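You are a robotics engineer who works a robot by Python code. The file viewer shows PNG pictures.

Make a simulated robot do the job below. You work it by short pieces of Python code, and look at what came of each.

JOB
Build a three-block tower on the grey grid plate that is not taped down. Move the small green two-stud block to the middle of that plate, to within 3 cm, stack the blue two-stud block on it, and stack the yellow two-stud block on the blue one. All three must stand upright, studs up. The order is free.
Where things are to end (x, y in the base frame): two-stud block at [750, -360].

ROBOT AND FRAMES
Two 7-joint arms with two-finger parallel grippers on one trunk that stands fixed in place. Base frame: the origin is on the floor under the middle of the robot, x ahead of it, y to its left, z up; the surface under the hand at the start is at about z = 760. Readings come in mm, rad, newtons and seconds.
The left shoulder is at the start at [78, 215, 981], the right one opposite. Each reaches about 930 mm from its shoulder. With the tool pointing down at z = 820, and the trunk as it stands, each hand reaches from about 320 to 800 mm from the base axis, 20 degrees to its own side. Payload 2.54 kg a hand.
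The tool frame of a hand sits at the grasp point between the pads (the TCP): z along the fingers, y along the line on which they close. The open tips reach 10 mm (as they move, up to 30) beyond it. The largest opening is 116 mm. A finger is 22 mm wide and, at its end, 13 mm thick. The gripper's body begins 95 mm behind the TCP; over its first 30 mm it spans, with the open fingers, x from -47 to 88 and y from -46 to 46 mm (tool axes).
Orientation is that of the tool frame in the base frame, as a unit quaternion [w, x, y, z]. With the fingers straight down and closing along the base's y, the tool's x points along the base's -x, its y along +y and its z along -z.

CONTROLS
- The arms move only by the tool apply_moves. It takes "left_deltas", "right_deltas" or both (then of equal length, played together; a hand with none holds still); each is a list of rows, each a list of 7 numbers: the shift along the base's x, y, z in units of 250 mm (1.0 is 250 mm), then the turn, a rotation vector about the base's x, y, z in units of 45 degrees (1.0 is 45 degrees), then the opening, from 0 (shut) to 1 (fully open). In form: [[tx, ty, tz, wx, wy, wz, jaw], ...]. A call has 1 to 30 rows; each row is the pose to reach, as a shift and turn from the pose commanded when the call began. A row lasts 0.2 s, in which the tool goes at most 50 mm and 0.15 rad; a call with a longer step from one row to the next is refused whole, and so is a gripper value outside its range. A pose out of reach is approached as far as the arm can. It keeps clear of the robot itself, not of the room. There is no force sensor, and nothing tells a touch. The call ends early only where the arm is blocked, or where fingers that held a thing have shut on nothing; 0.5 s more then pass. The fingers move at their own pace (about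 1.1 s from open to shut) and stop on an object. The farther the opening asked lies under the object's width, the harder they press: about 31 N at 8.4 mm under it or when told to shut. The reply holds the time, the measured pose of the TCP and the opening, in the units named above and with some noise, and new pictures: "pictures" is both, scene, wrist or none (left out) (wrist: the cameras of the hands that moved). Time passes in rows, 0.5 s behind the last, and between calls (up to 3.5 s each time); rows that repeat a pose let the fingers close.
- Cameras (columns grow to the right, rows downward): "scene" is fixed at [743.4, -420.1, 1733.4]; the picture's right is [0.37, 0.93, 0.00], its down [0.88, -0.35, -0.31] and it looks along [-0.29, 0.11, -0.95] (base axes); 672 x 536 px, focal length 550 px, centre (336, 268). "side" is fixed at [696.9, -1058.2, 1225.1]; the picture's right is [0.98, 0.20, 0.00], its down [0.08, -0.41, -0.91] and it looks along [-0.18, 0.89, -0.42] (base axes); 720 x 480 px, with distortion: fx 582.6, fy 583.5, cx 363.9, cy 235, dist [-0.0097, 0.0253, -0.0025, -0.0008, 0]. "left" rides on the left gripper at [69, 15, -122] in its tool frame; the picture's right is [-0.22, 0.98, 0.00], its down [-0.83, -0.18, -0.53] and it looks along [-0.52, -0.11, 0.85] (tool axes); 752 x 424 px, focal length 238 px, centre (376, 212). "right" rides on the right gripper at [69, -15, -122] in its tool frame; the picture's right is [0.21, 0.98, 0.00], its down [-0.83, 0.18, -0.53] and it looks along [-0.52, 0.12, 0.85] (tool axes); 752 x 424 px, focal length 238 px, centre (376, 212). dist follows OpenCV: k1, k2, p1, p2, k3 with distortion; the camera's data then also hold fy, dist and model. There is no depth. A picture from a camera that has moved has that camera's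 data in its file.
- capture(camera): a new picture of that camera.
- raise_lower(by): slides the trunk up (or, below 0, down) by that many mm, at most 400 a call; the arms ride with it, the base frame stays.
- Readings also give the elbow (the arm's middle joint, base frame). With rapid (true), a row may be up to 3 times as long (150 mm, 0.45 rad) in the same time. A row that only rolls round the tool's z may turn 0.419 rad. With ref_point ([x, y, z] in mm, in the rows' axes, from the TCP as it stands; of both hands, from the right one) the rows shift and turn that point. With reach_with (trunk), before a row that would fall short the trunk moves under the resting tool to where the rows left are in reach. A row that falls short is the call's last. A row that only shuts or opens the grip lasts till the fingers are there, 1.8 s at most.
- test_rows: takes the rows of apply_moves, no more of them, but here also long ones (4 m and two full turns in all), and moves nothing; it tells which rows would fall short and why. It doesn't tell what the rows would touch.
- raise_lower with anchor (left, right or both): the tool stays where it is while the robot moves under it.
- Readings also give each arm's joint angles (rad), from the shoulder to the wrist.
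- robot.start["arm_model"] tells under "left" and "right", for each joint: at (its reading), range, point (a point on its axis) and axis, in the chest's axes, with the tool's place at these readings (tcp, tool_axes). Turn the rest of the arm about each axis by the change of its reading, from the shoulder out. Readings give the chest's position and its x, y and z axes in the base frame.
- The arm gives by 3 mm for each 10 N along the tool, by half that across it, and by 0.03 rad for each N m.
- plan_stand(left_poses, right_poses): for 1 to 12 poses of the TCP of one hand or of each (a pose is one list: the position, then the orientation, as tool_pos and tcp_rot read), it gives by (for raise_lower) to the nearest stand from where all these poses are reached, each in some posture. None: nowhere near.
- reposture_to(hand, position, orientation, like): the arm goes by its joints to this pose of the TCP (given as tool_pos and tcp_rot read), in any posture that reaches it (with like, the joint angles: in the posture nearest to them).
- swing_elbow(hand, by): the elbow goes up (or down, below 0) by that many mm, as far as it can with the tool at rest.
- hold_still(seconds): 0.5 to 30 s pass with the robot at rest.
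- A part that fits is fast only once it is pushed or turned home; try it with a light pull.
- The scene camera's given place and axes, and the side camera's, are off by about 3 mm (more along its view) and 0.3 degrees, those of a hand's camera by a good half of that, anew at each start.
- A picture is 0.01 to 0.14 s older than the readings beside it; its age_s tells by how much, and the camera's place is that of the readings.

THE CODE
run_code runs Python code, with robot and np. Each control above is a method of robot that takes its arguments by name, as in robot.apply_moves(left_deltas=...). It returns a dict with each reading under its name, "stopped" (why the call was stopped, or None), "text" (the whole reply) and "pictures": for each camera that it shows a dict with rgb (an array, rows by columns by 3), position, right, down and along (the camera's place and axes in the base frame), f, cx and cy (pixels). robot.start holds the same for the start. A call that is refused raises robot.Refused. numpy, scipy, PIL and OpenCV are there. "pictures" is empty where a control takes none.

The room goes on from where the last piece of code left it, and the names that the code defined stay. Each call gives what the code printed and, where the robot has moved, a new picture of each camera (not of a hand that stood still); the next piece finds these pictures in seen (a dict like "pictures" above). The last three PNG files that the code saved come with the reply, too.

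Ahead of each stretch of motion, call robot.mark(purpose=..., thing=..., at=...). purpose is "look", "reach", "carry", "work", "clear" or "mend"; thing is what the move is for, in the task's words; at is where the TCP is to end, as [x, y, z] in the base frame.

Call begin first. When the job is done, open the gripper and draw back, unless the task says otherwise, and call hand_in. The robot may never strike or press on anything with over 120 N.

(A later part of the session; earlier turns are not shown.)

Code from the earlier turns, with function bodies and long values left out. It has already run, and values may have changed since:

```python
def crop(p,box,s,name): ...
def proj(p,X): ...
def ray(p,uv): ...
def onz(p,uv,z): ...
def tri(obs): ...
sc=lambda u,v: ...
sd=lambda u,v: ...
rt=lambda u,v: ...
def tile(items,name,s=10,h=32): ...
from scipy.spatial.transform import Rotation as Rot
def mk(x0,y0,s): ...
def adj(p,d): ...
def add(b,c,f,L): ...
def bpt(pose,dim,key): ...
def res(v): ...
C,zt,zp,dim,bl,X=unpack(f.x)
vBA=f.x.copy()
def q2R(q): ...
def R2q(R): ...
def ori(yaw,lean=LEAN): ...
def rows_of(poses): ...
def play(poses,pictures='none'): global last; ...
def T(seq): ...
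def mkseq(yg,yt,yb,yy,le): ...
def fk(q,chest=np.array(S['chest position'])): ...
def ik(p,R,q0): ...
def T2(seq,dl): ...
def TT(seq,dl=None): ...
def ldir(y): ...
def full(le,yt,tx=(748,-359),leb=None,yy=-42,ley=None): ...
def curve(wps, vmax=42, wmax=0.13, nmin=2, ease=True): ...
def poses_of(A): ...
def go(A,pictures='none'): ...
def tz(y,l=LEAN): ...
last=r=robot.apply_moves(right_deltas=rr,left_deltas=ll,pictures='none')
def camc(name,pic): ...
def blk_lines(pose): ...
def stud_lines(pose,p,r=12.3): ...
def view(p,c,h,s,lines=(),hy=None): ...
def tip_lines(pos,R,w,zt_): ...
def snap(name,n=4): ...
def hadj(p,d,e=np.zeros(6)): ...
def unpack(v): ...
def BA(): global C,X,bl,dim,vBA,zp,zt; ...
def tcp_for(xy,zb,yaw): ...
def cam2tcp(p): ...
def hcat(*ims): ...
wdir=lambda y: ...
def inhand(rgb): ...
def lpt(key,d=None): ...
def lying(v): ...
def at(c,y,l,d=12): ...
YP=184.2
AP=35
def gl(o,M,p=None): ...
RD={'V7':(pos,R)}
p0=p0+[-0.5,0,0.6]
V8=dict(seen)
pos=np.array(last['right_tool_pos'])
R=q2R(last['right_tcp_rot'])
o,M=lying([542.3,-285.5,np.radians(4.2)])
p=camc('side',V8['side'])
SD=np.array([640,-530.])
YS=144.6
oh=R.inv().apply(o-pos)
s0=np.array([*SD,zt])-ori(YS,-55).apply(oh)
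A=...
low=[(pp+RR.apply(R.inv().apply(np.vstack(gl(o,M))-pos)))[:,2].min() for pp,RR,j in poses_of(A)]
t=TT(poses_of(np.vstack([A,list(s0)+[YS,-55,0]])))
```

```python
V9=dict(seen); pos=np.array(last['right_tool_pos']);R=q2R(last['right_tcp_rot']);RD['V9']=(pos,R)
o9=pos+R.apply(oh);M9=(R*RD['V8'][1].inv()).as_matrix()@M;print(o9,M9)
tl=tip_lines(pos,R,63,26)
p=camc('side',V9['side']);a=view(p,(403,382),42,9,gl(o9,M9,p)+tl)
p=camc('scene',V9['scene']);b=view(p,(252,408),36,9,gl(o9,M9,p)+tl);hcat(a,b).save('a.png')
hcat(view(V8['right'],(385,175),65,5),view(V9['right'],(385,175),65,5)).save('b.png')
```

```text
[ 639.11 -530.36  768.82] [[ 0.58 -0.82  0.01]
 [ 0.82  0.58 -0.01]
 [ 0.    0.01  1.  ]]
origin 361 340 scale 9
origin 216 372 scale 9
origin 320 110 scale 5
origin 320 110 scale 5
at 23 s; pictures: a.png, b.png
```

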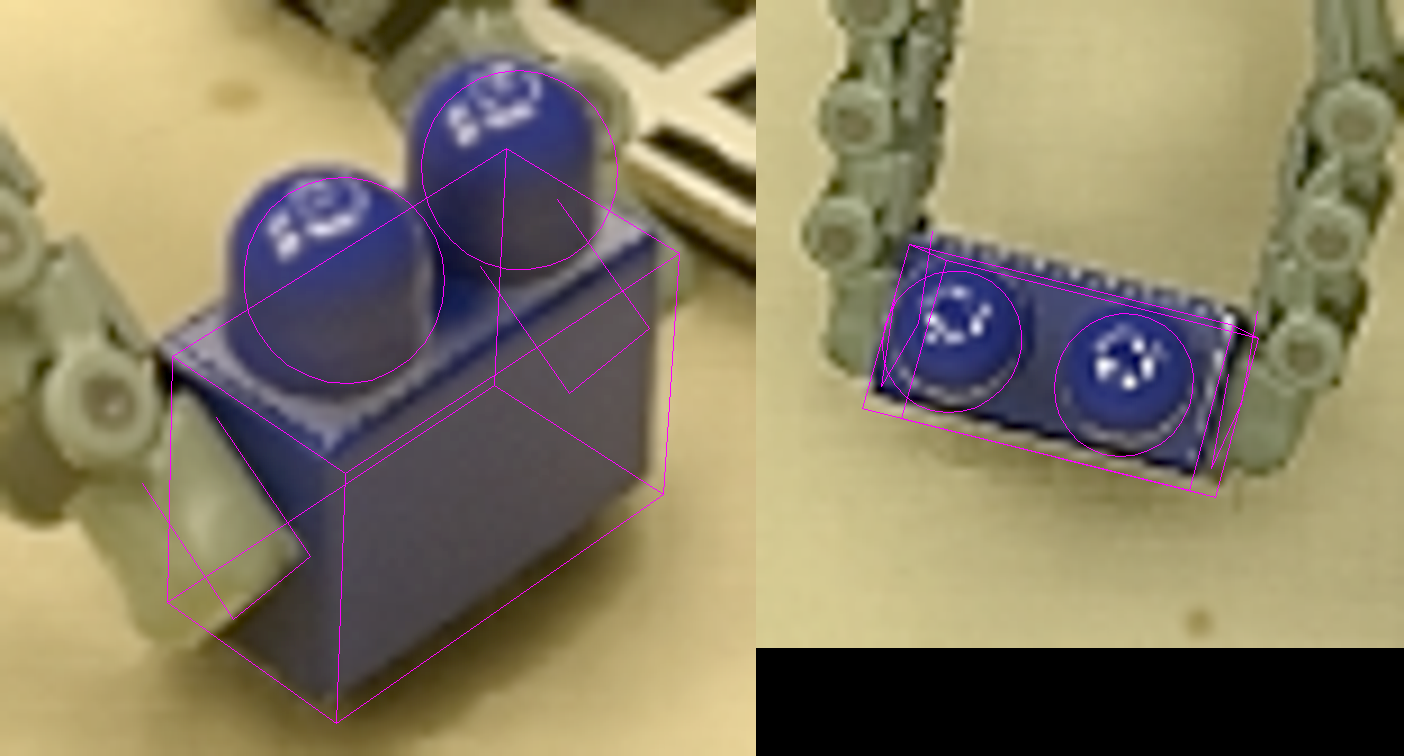

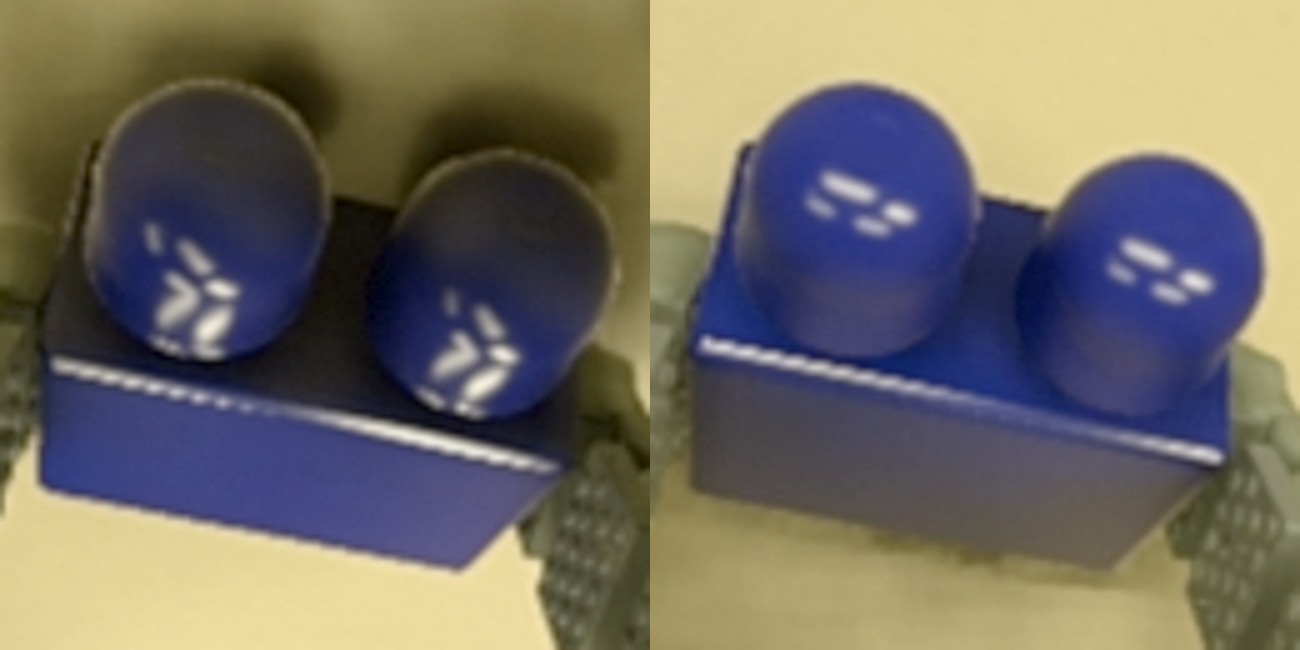

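```python
s0=s0-[0,0,.7]
BC=np.array([637.6,-528.9])
T0=s0+tz(YS,-55)*26; T1=np.array([*BC,zt+10.5])-1.5*ldir(YS)
rowsA=[list(s0+[0,0,3])+[YS,-55,0],list(s0)+[YS,-55,0],list(s0)+[YS,-55,.69]]
for t in [.09,.25,.42,.59,.76,.91,1]:
    le=-55+47*t; rowsA.append(list(T0+(T1-T0)*t-tz(YS,le)*26)+[YS,le,.69])
A=np.array(rowsA);print(A);s1=A[-1,:3].copy()
t=TT(poses_of(A));print(t);assert 'every row' in t
robot.mark(purpose='mend',thing='blue two-stud block',at=[float(x) for x in s1])
r=go(A)
```

```text
[[ 625.81 -519.91  792.3   144.6   -55.      0.  ]
 [ 625.81 -519.91  789.3   144.6   -55.      0.  ]
 [ 625.81 -519.91  789.3   144.6   -55.      0.69]
 [ 626.36 -520.36  790.52  144.6   -50.77    0.69]
 [ 627.56 -521.31  792.45  144.6   -43.25    0.69]
 [ 629.11 -522.51  794.15  144.6   -35.26    0.69]
 [ 630.89 -523.89  795.44  144.6   -27.27    0.69]
 [ 632.87 -525.39  796.28  144.6   -19.28    0.69]
 [ 634.72 -526.8   796.63  144.6   -12.23    0.69]
 [ 635.87 -527.67  796.65  144.6    -8.      0.69]]
every row is in reach
stopped None t 26.2 pos [635.8, -527.7, 796.3] err [-0.07 -0.03 -0.35] rot err [0.14 0.02 0.17] w 80.5 q [1.998, 0.073, 2.175, 1.096, 0.918, 1.143, -0.325]
at 26 s; pictures: scene, right, side
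```

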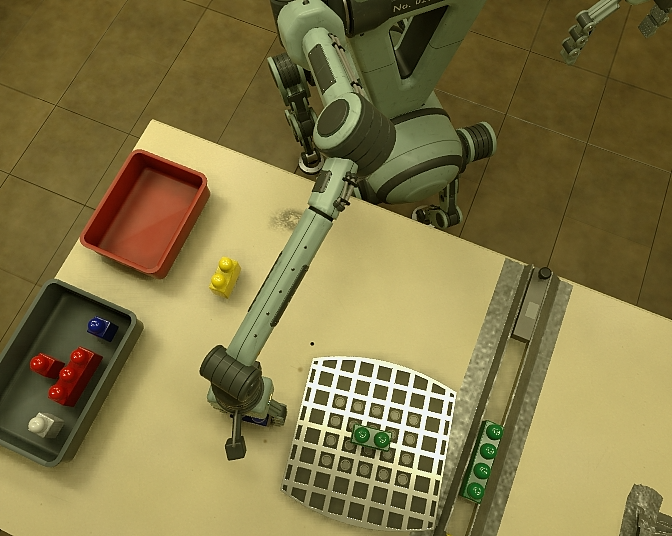

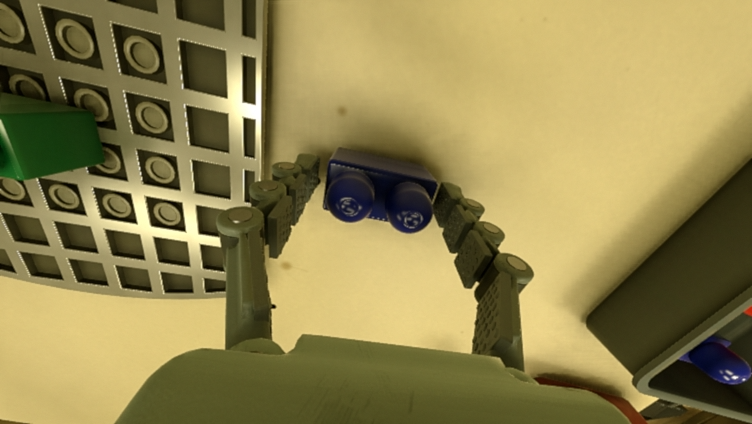

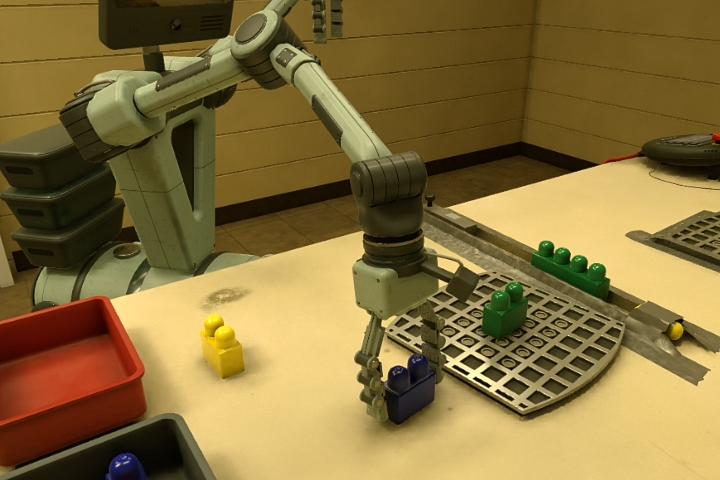

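```python
V10=dict(seen); pos=np.array(last['right_tool_pos']);R=q2R(last['right_tcp_rot']);RD['V10']=(pos,R)
print(cam2tcp(V10['right']),pos)
def upright(x,y,z,a):
    return np.array([x,y,z]),Rot.from_euler('z',a,degrees=True).as_matrix()
def handcam(pic,pos):
    p=hadj(pic,vBA[12:18]); p['position']=p['position']+pos-cam2tcp(pic); return p
o,M=upright(*BC,zt,54.7);tl=tip_lines(pos,R,80.5,22.5)
p=camc('side',V10['side']);view(p,(403,388),45,9,gl(o,M,p)+tl).save('a.png')
p=handcam(V10['right'],pos);view(p,(382,190),85,7,gl(o,M,p)+tl,hy=55).save('b.png');print(proj(p,[X['dot1'],X['sp1'],X['sp2']]))
```

```text
[ 636.37 -531.03  794.73] [ 635.8 -527.7  796.3]
origin 358 343 scale 9
origin 297 135 scale 7
[[272.44 306.36]
 [285.91 265.95]
 [340.46 112.94]]
at 26 s; pictures: a.png, b.png
```

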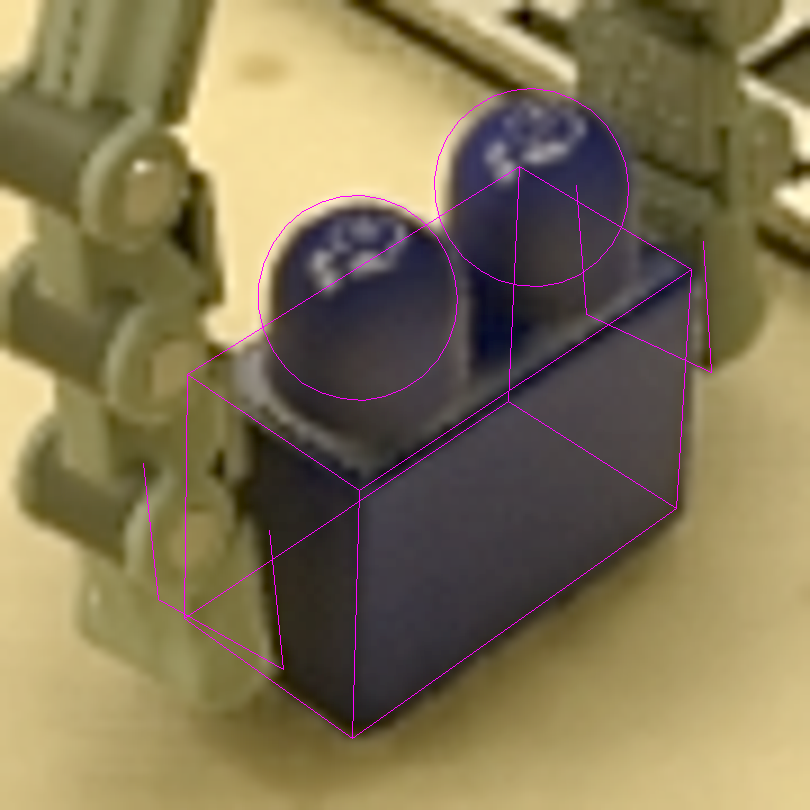

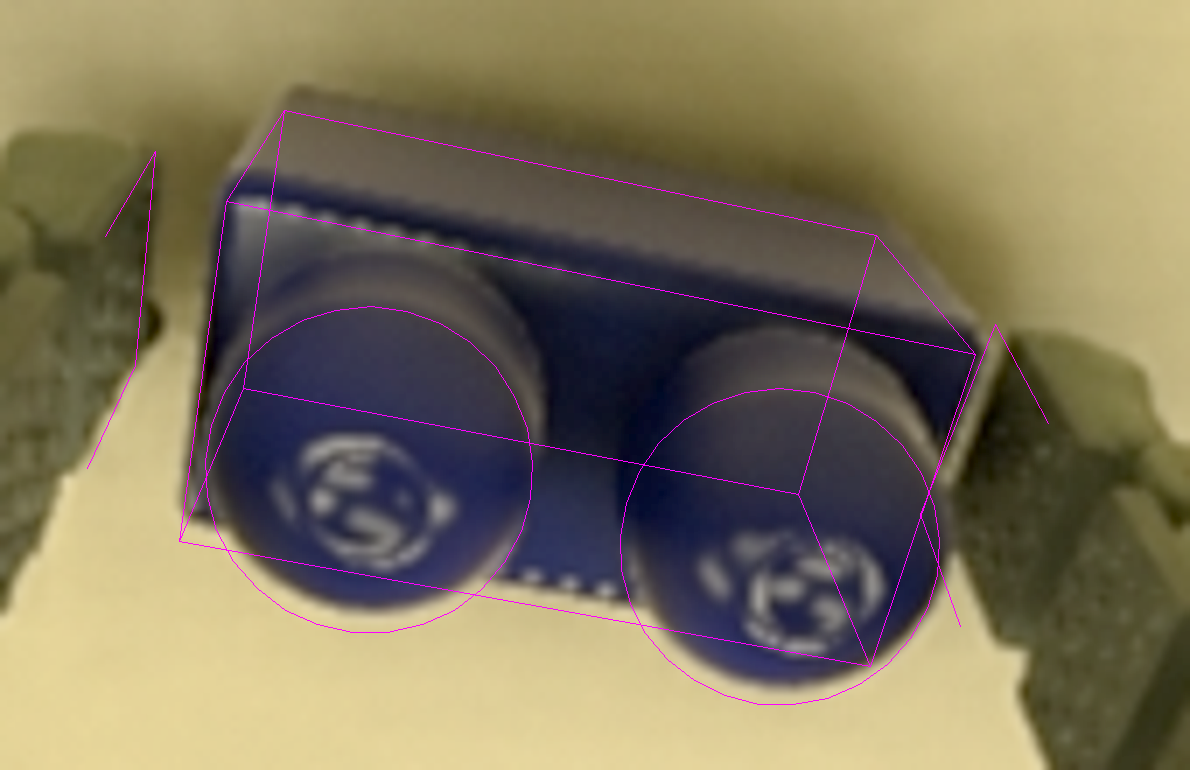

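```python
BC=np.array([638.9,-529.7]); GC=np.array([749.9,-359.9]); HB=38.0
b1=np.r_[GC+(s1[:2]-BC),s1[2]+(zp-zt)+HB]; bov=b1+[0,0,30]
robot.mark(purpose='mend',thing='blue two-stud block',at=[float(x) for x in s1])
r=go(np.array([list(s1)+[YS,-8,0]]))
assert 61<r['right_width']<66
V11=robot.capture(camera='right')['pictures']
A=curve([list(s1+[3,4,32])+[YS,-8,0],[690,-445,876,YS,-8,0],list(bov+[-10,-15,9])+[YS,-8,0],list(bov)+[YS,-8,0]],vmax=30);print(A)
t=TT(poses_of(np.vstack([A,list(b1-[0,0,10])+[YS,-8,0]])));print(t);assert 'every row' in t
robot.mark(purpose='carry',thing='blue two-stud block',at=[float(x) for x in b1])
r=go(A)
```

```text
stopped None t 27.3 pos [635.7, -527.8, 796.3] err [-0.17 -0.13 -0.35] rot err [0.14 0.01 0.03] w 63.1 q [1.998, 0.073, 2.175, 1.098, 0.918, 1.143, -0.325]
[[ 636.51 -526.84  811.18  144.6    -8.      0.  ]
 [ 640.7  -521.06  834.69  144.6    -8.      0.  ]
 [ 653.08 -502.2   852.79  144.6    -8.      0.  ]
 [ 667.54 -479.8   864.55  144.6    -8.      0.  ]
 [ 682.65 -456.35  873.    144.6    -8.      0.  ]
 [ 698.19 -432.36  878.77  144.6    -8.      0.  ]
 [ 713.85 -408.16  883.14  144.6    -8.      0.  ]
 [ 729.68 -383.81  885.79  144.6    -8.      0.  ]
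 [ 741.45 -365.98  883.54  144.6    -8.      0.  ]
 [ 746.87 -357.87  877.14  144.6    -8.      0.  ]]
every row is in reach
stopped None t 29.8 pos [746.5, -356.9, 877.3] err [-0.37  0.97  0.16] rot err [0.14 0.01 0.03] w 63.1 q [1.944, -0.079, 2.155, 0.648, 0.894, 1.429, 0.164]
at 30 s; pictures: scene, right, side
```

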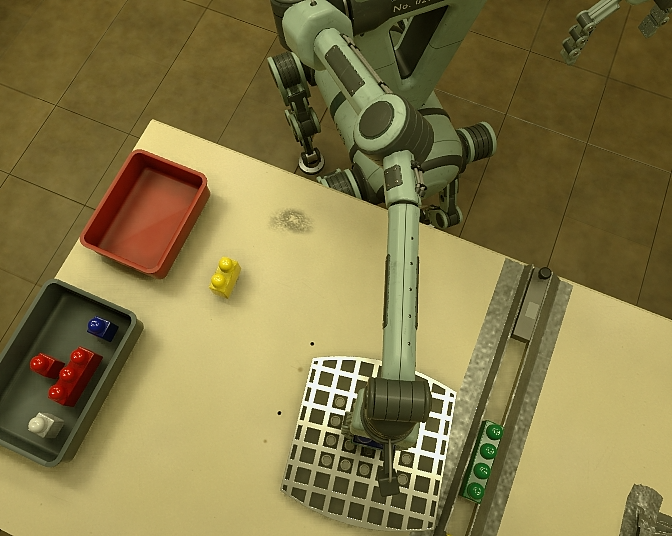

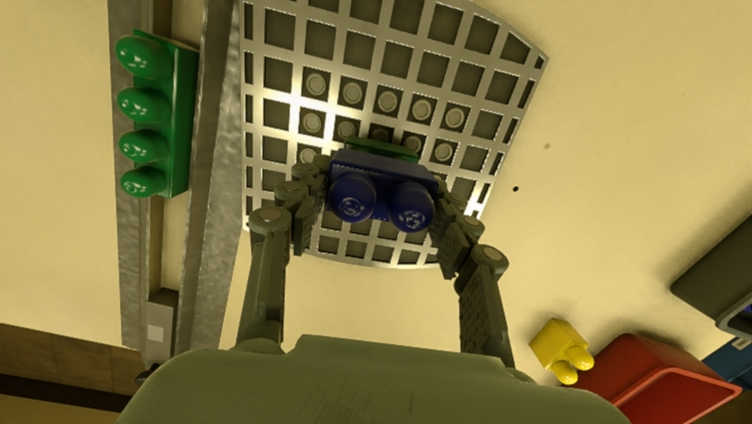

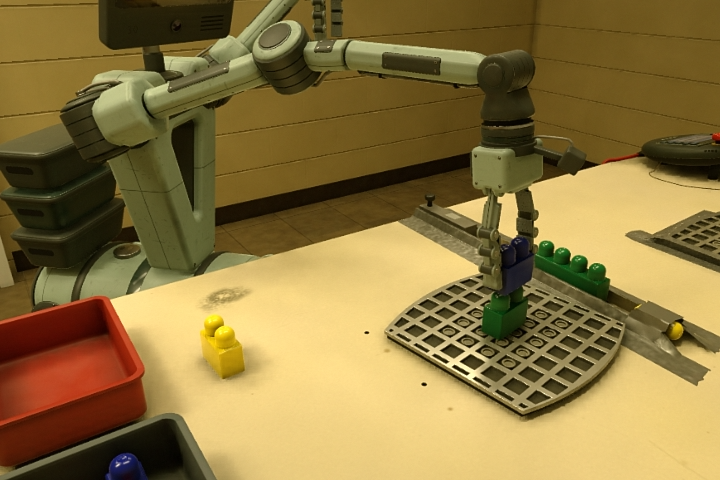

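```python
V12=dict(seen); pos=np.array(last['right_tool_pos']);R=q2R(last['right_tcp_rot']);RD['V12']=(pos,R)
dim=np.array([62.8,31,38,49.8,32])
G=upright(*GC,zp,54.8);Bq=upright(*GC,zp+68.4,54.8)
p=camc('side',V12['side']);view(p,(510,288),42,9,gl(*G,p)+gl(*Bq,p),hy=58).save('a.png')
p=handcam(V12['right'],pos);view(p,(382,180),70,9,gl(*G)+gl(*Bq,p),hy=55).save('b.png');print(proj(p,[X['dot2'],X['sp2'],X['c2'],X['s_a'],X['s_b']]))
view(p,(382,180),70,9,hy=55).save('c.png')
```

```text
origin 468 230 scale 9
origin 312 125 scale 9
[[513.08 188.61]
 [544.   146.34]
 [544.89  59.21]
 [452.29 118.35]
 [314.44  85.67]]
origin 312 125 scale 9
at 30 s; pictures: a.png, b.png, c.png
```

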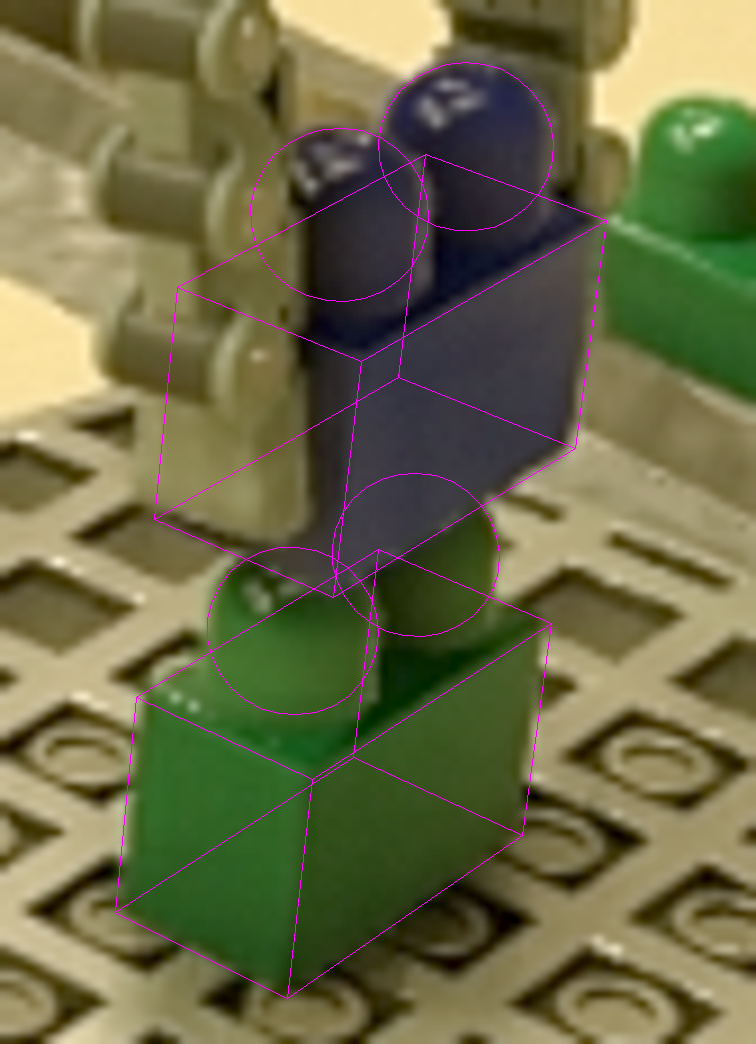

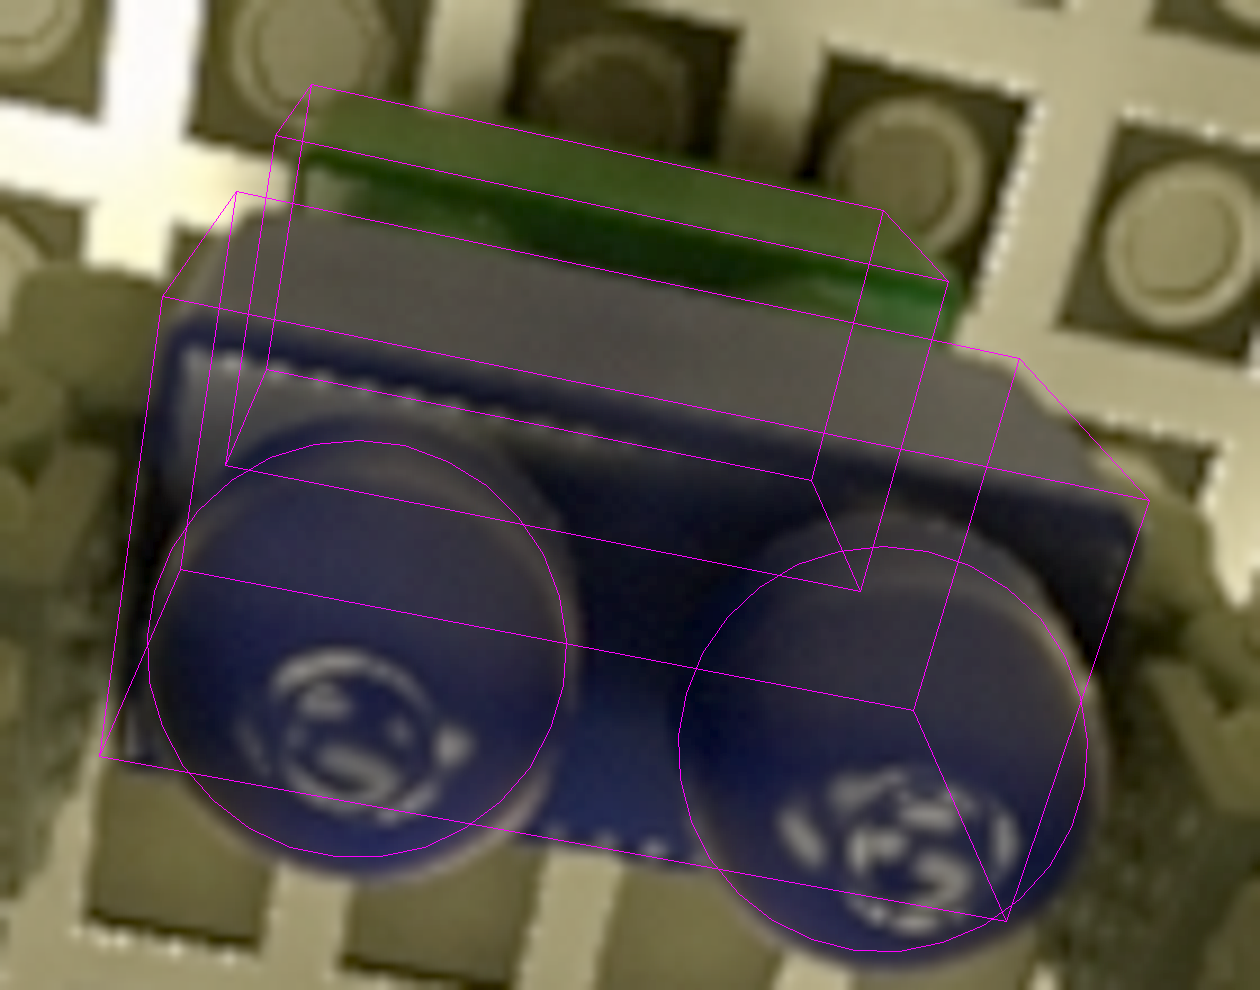

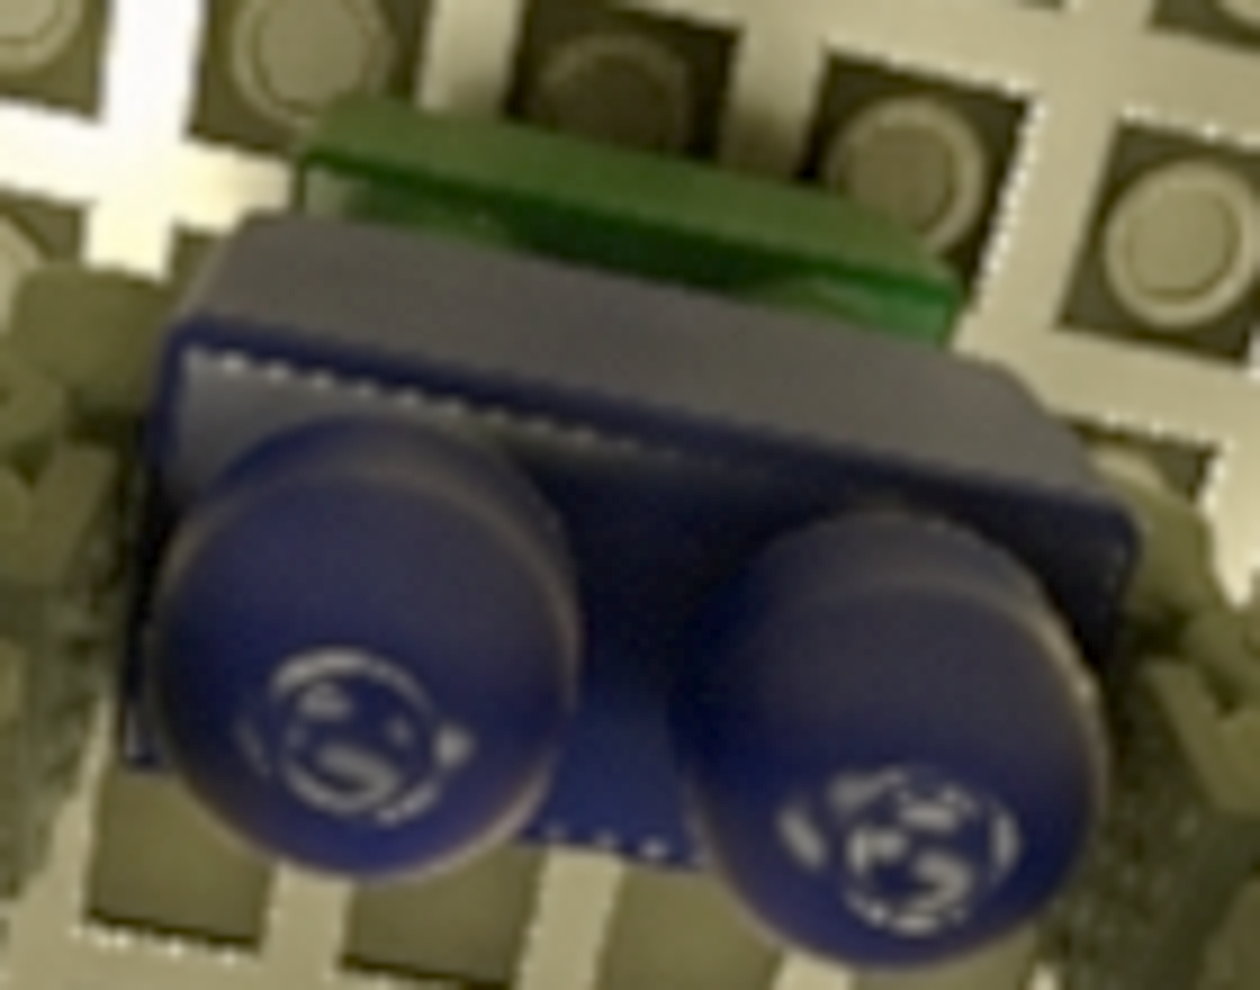

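```python
b1=b1+[0,-.8,0]
robot.mark(purpose='work',thing='blue two-stud block',at=[float(x) for x in b1])
A=np.array([list(b1+[0,0,h])+[YS,-8,0] for h in (25,19,13,7,2,-2,-5)])
r=go(A);print(b1)
```

```text
stopped None t 31.3 pos [746.4, -358.6, 850.6] err [-0.47  0.07  8.46] rot err [-0.07 -0.28  0.17] w 63.1 q [1.916, -0.096, 2.159, 0.698, 0.911, 1.368, 0.14]
[ 746.87 -358.67  847.14]
at 31 s; pictures: scene, right, side
```

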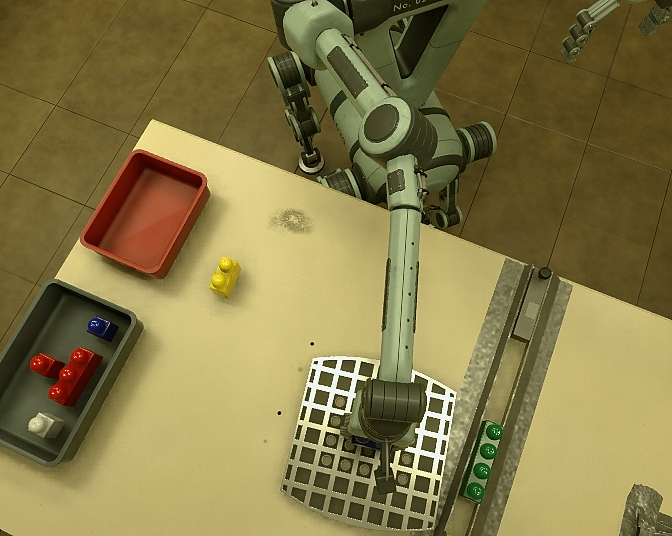

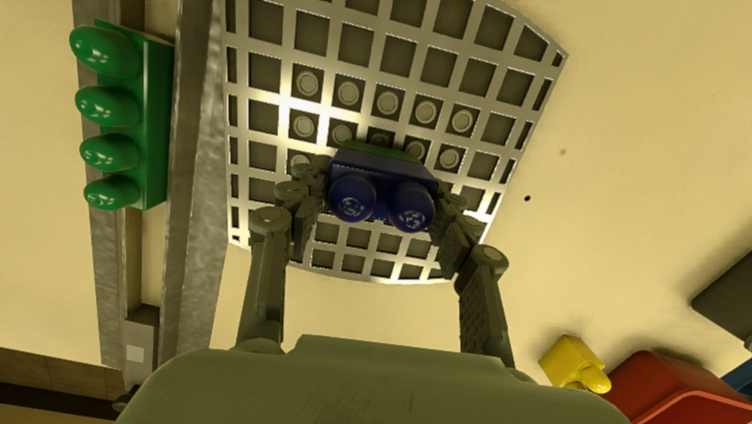

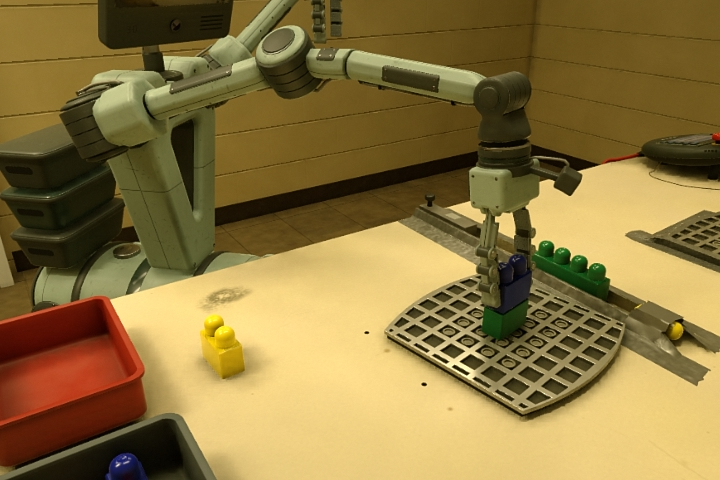

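```python
V13=dict(seen); pos=np.array(last['right_tool_pos'])
Bq=upright(*GC,zp+38,54.8)
p=camc('side',V13['side']);hcat(view(p,(508,298),38,9,gl(*G)+gl(*Bq,p),hy=48),view(p,(508,298),38,9,hy=48)).save('a.png')
p=handcam(V13['right'],pos);view(p,(382,180),70,9,hy=55).save('c.png')
```

```text
origin 470 250 scale 9
origin 470 250 scale 9
origin 312 125 scale 9
at 31 s; pictures: a.png, c.png
```

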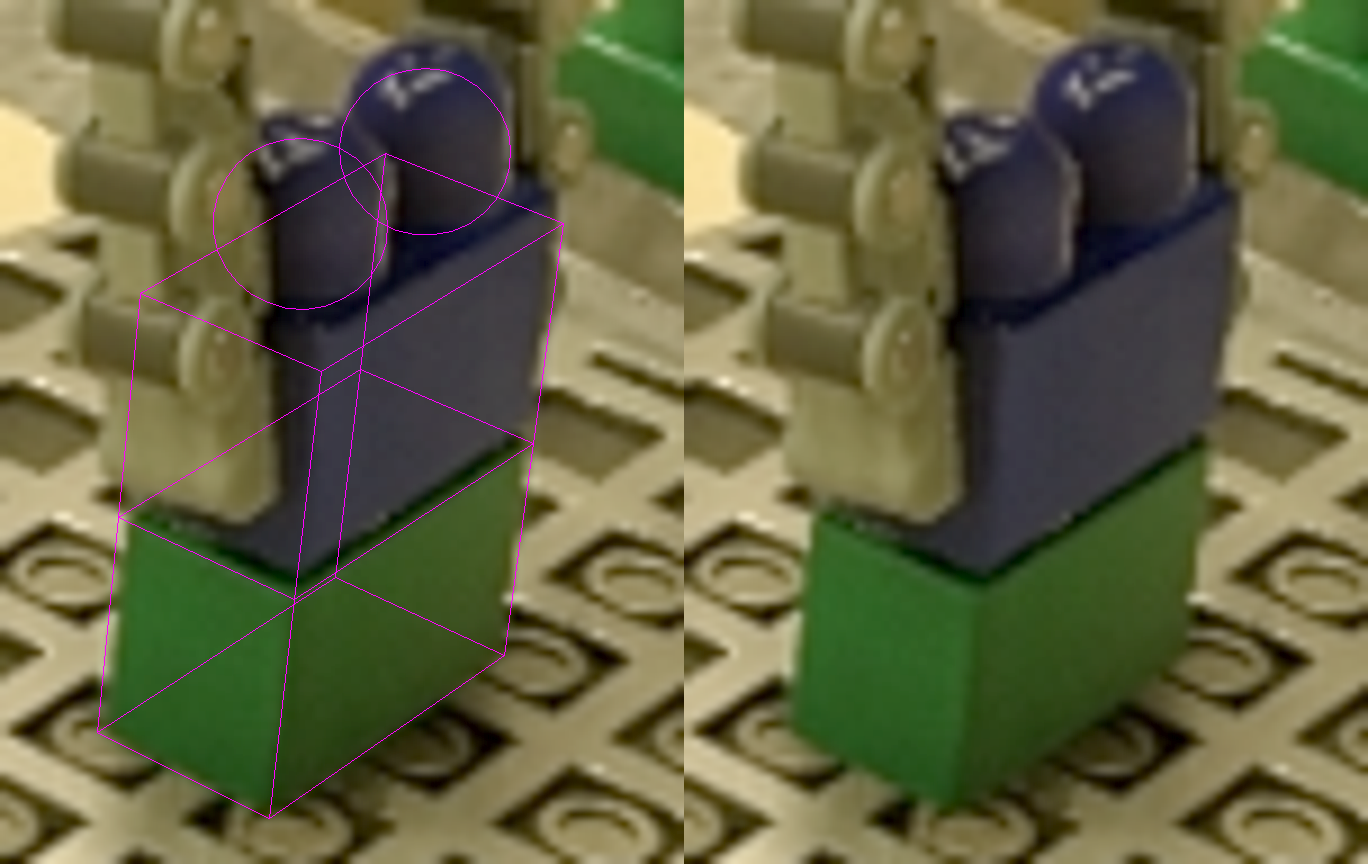

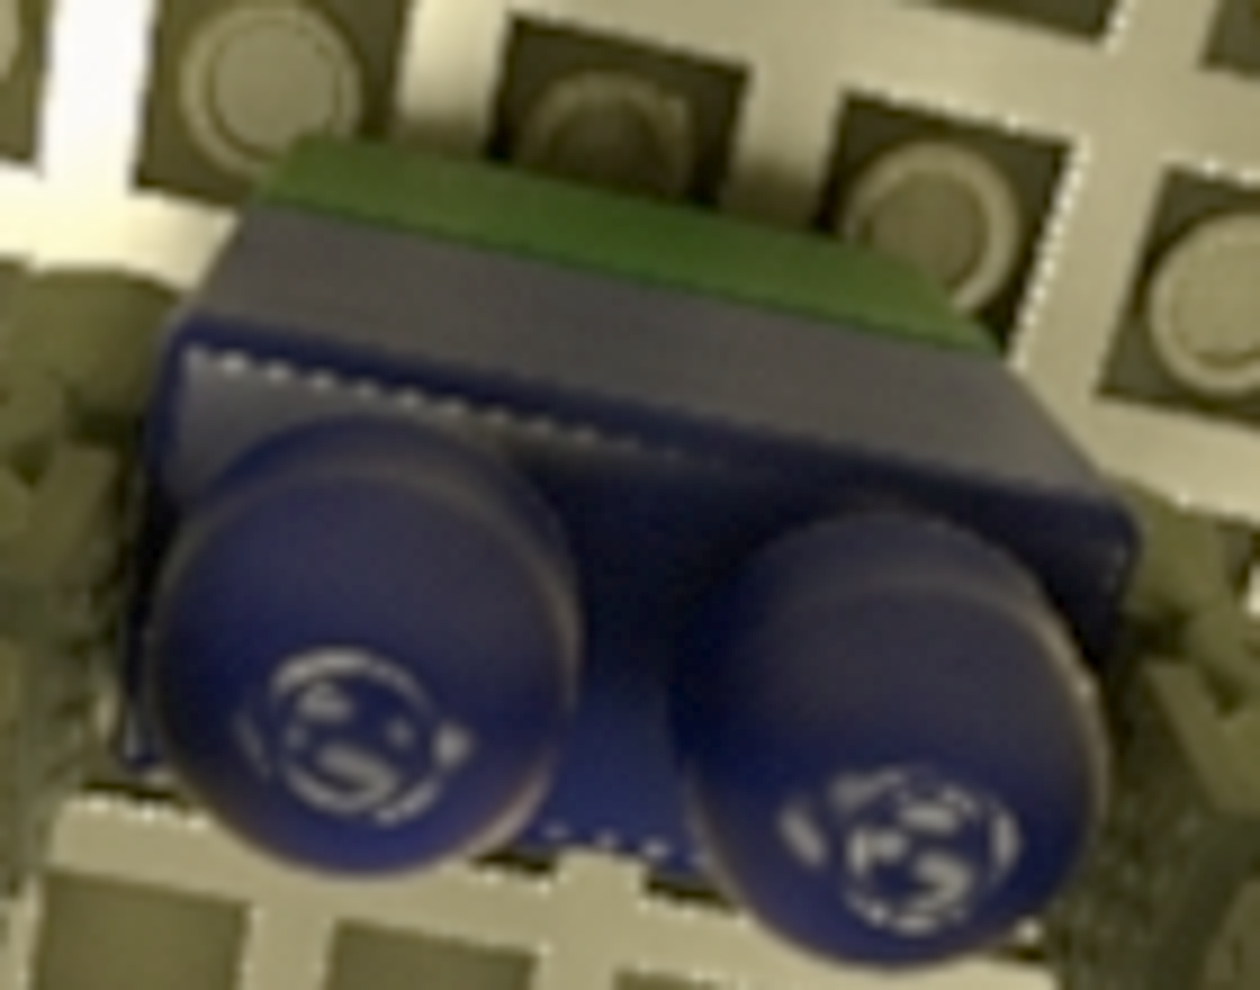

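```python
A=np.array([list(b1+[0.2,-.1,h])+[YS,-8,0] for h in (-8,-11)])
r=go(A)
V14={k:robot.capture(camera=k)['pictures'][k] for k in('side','right')}
p=camc('side',V14['side']);hcat(view(p,(508,298),38,9,gl(*G)+gl(*Bq,p),hy=48),view(p,(508,298),38,9,hy=48)).save('a.png')
view(V14['right'],(382,180),70,9,hy=55).save('c.png')
```

```text
stopped None t 32.0 pos [746.2, -358.4, 850.5] err [-0.87  0.37 14.36] rot err [-0.29 -0.58  0.14] w 63.1 q [1.916, -0.101, 2.159, 0.707, 0.913, 1.36, 0.138]
origin 470 250 scale 9
origin 470 250 scale 9
origin 312 125 scale 9
at 32 s; pictures: scene, side, a.png, c.png
```

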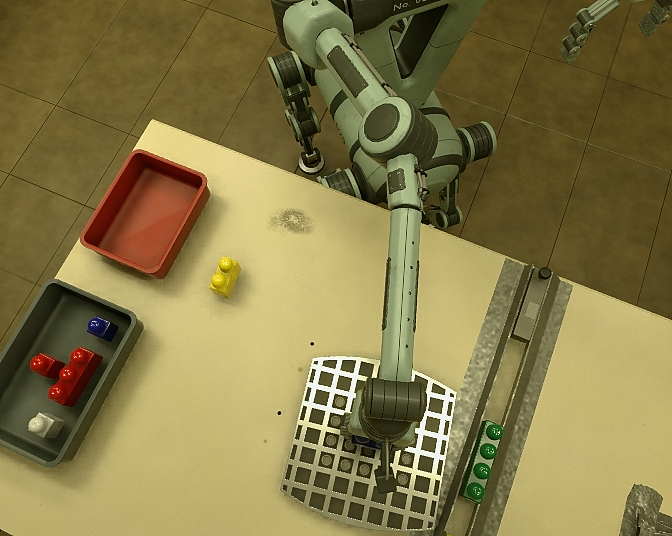

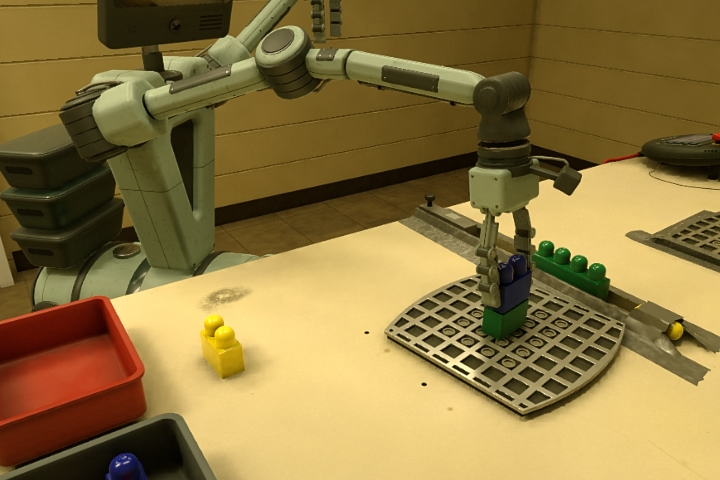

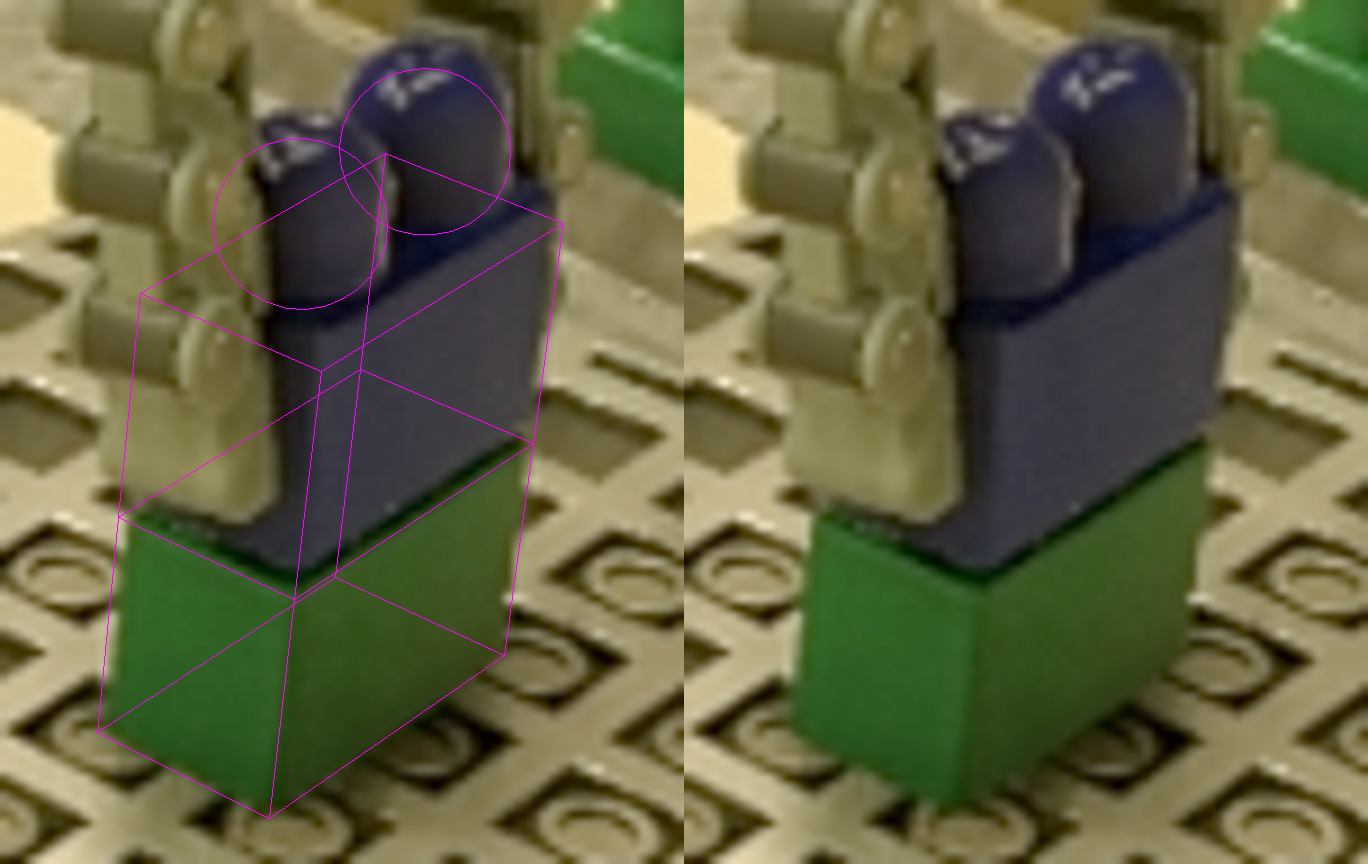

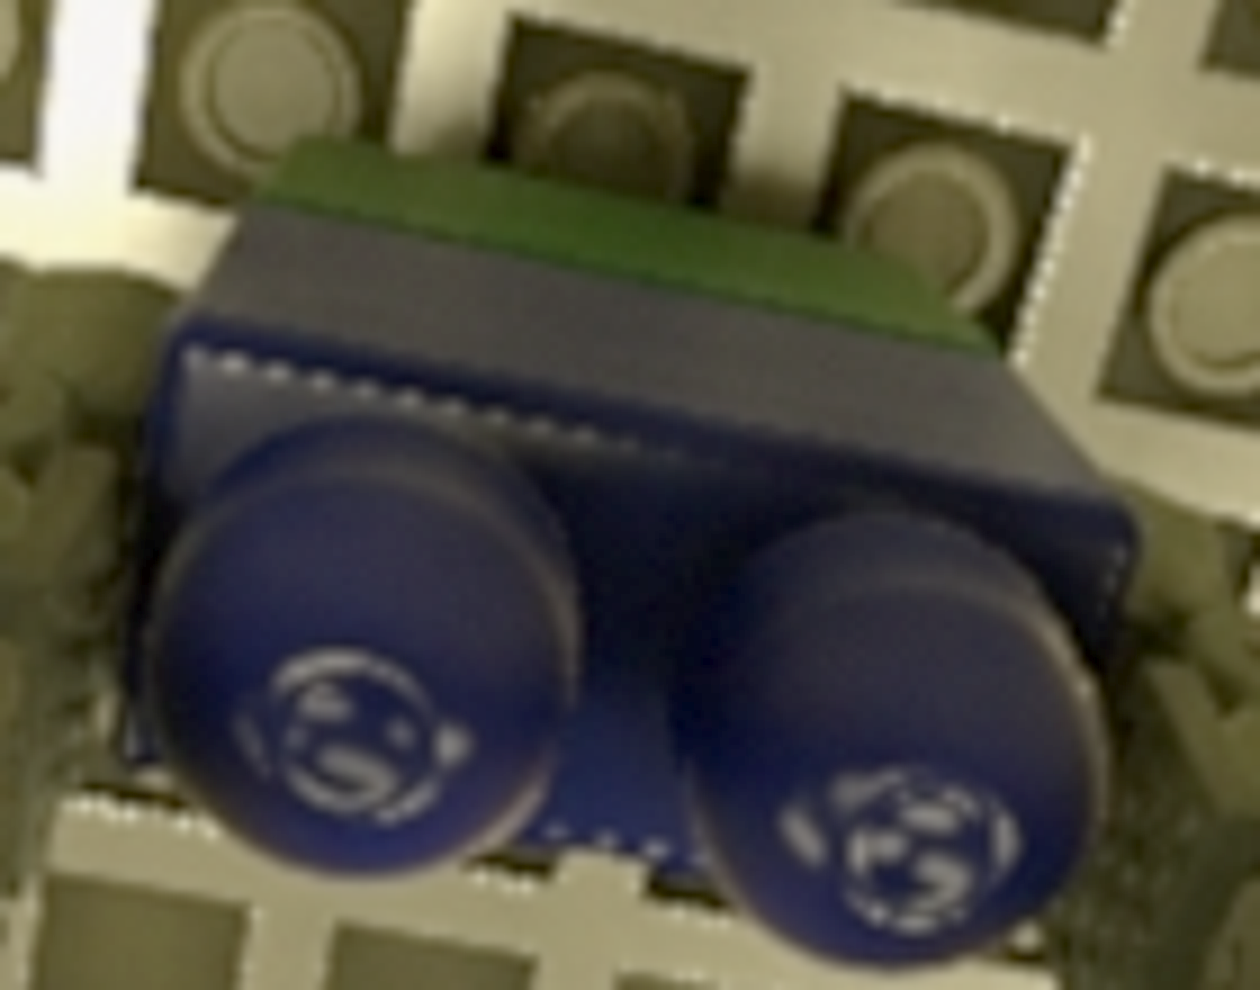

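```python
robot.mark(purpose='work',thing='blue two-stud block',at=[float(x) for x in b1+[0,0,9.5]])
A=np.array([list(b1+[0,0,h])+[YS,-8,0] for h in (-2,5,9.5)])
r=go(A)
V15={k:robot.capture(camera=k)['pictures'][k] for k in('side','right')}
p=camc('side',V15['side']);hcat(view(p,(508,298),38,9,gl(*G)+gl(*Bq,p),hy=48),view(p,(508,298),38,9,hy=48)).save('a.png')
view(V15['right'],(382,180),70,9,hy=55).save('c.png')
```

```text
stopped None t 32.9 pos [746.9, -358.9, 856.7] err [ 0.03 -0.23  0.06] rot err [0.29 0.09 0.07] w 63.1 q [1.922, -0.089, 2.154, 0.681, 0.913, 1.391, 0.147]
origin 470 250 scale 9
origin 470 250 scale 9
origin 312 125 scale 9
at 33 s; pictures: scene, right, side, a.png, c.png
```

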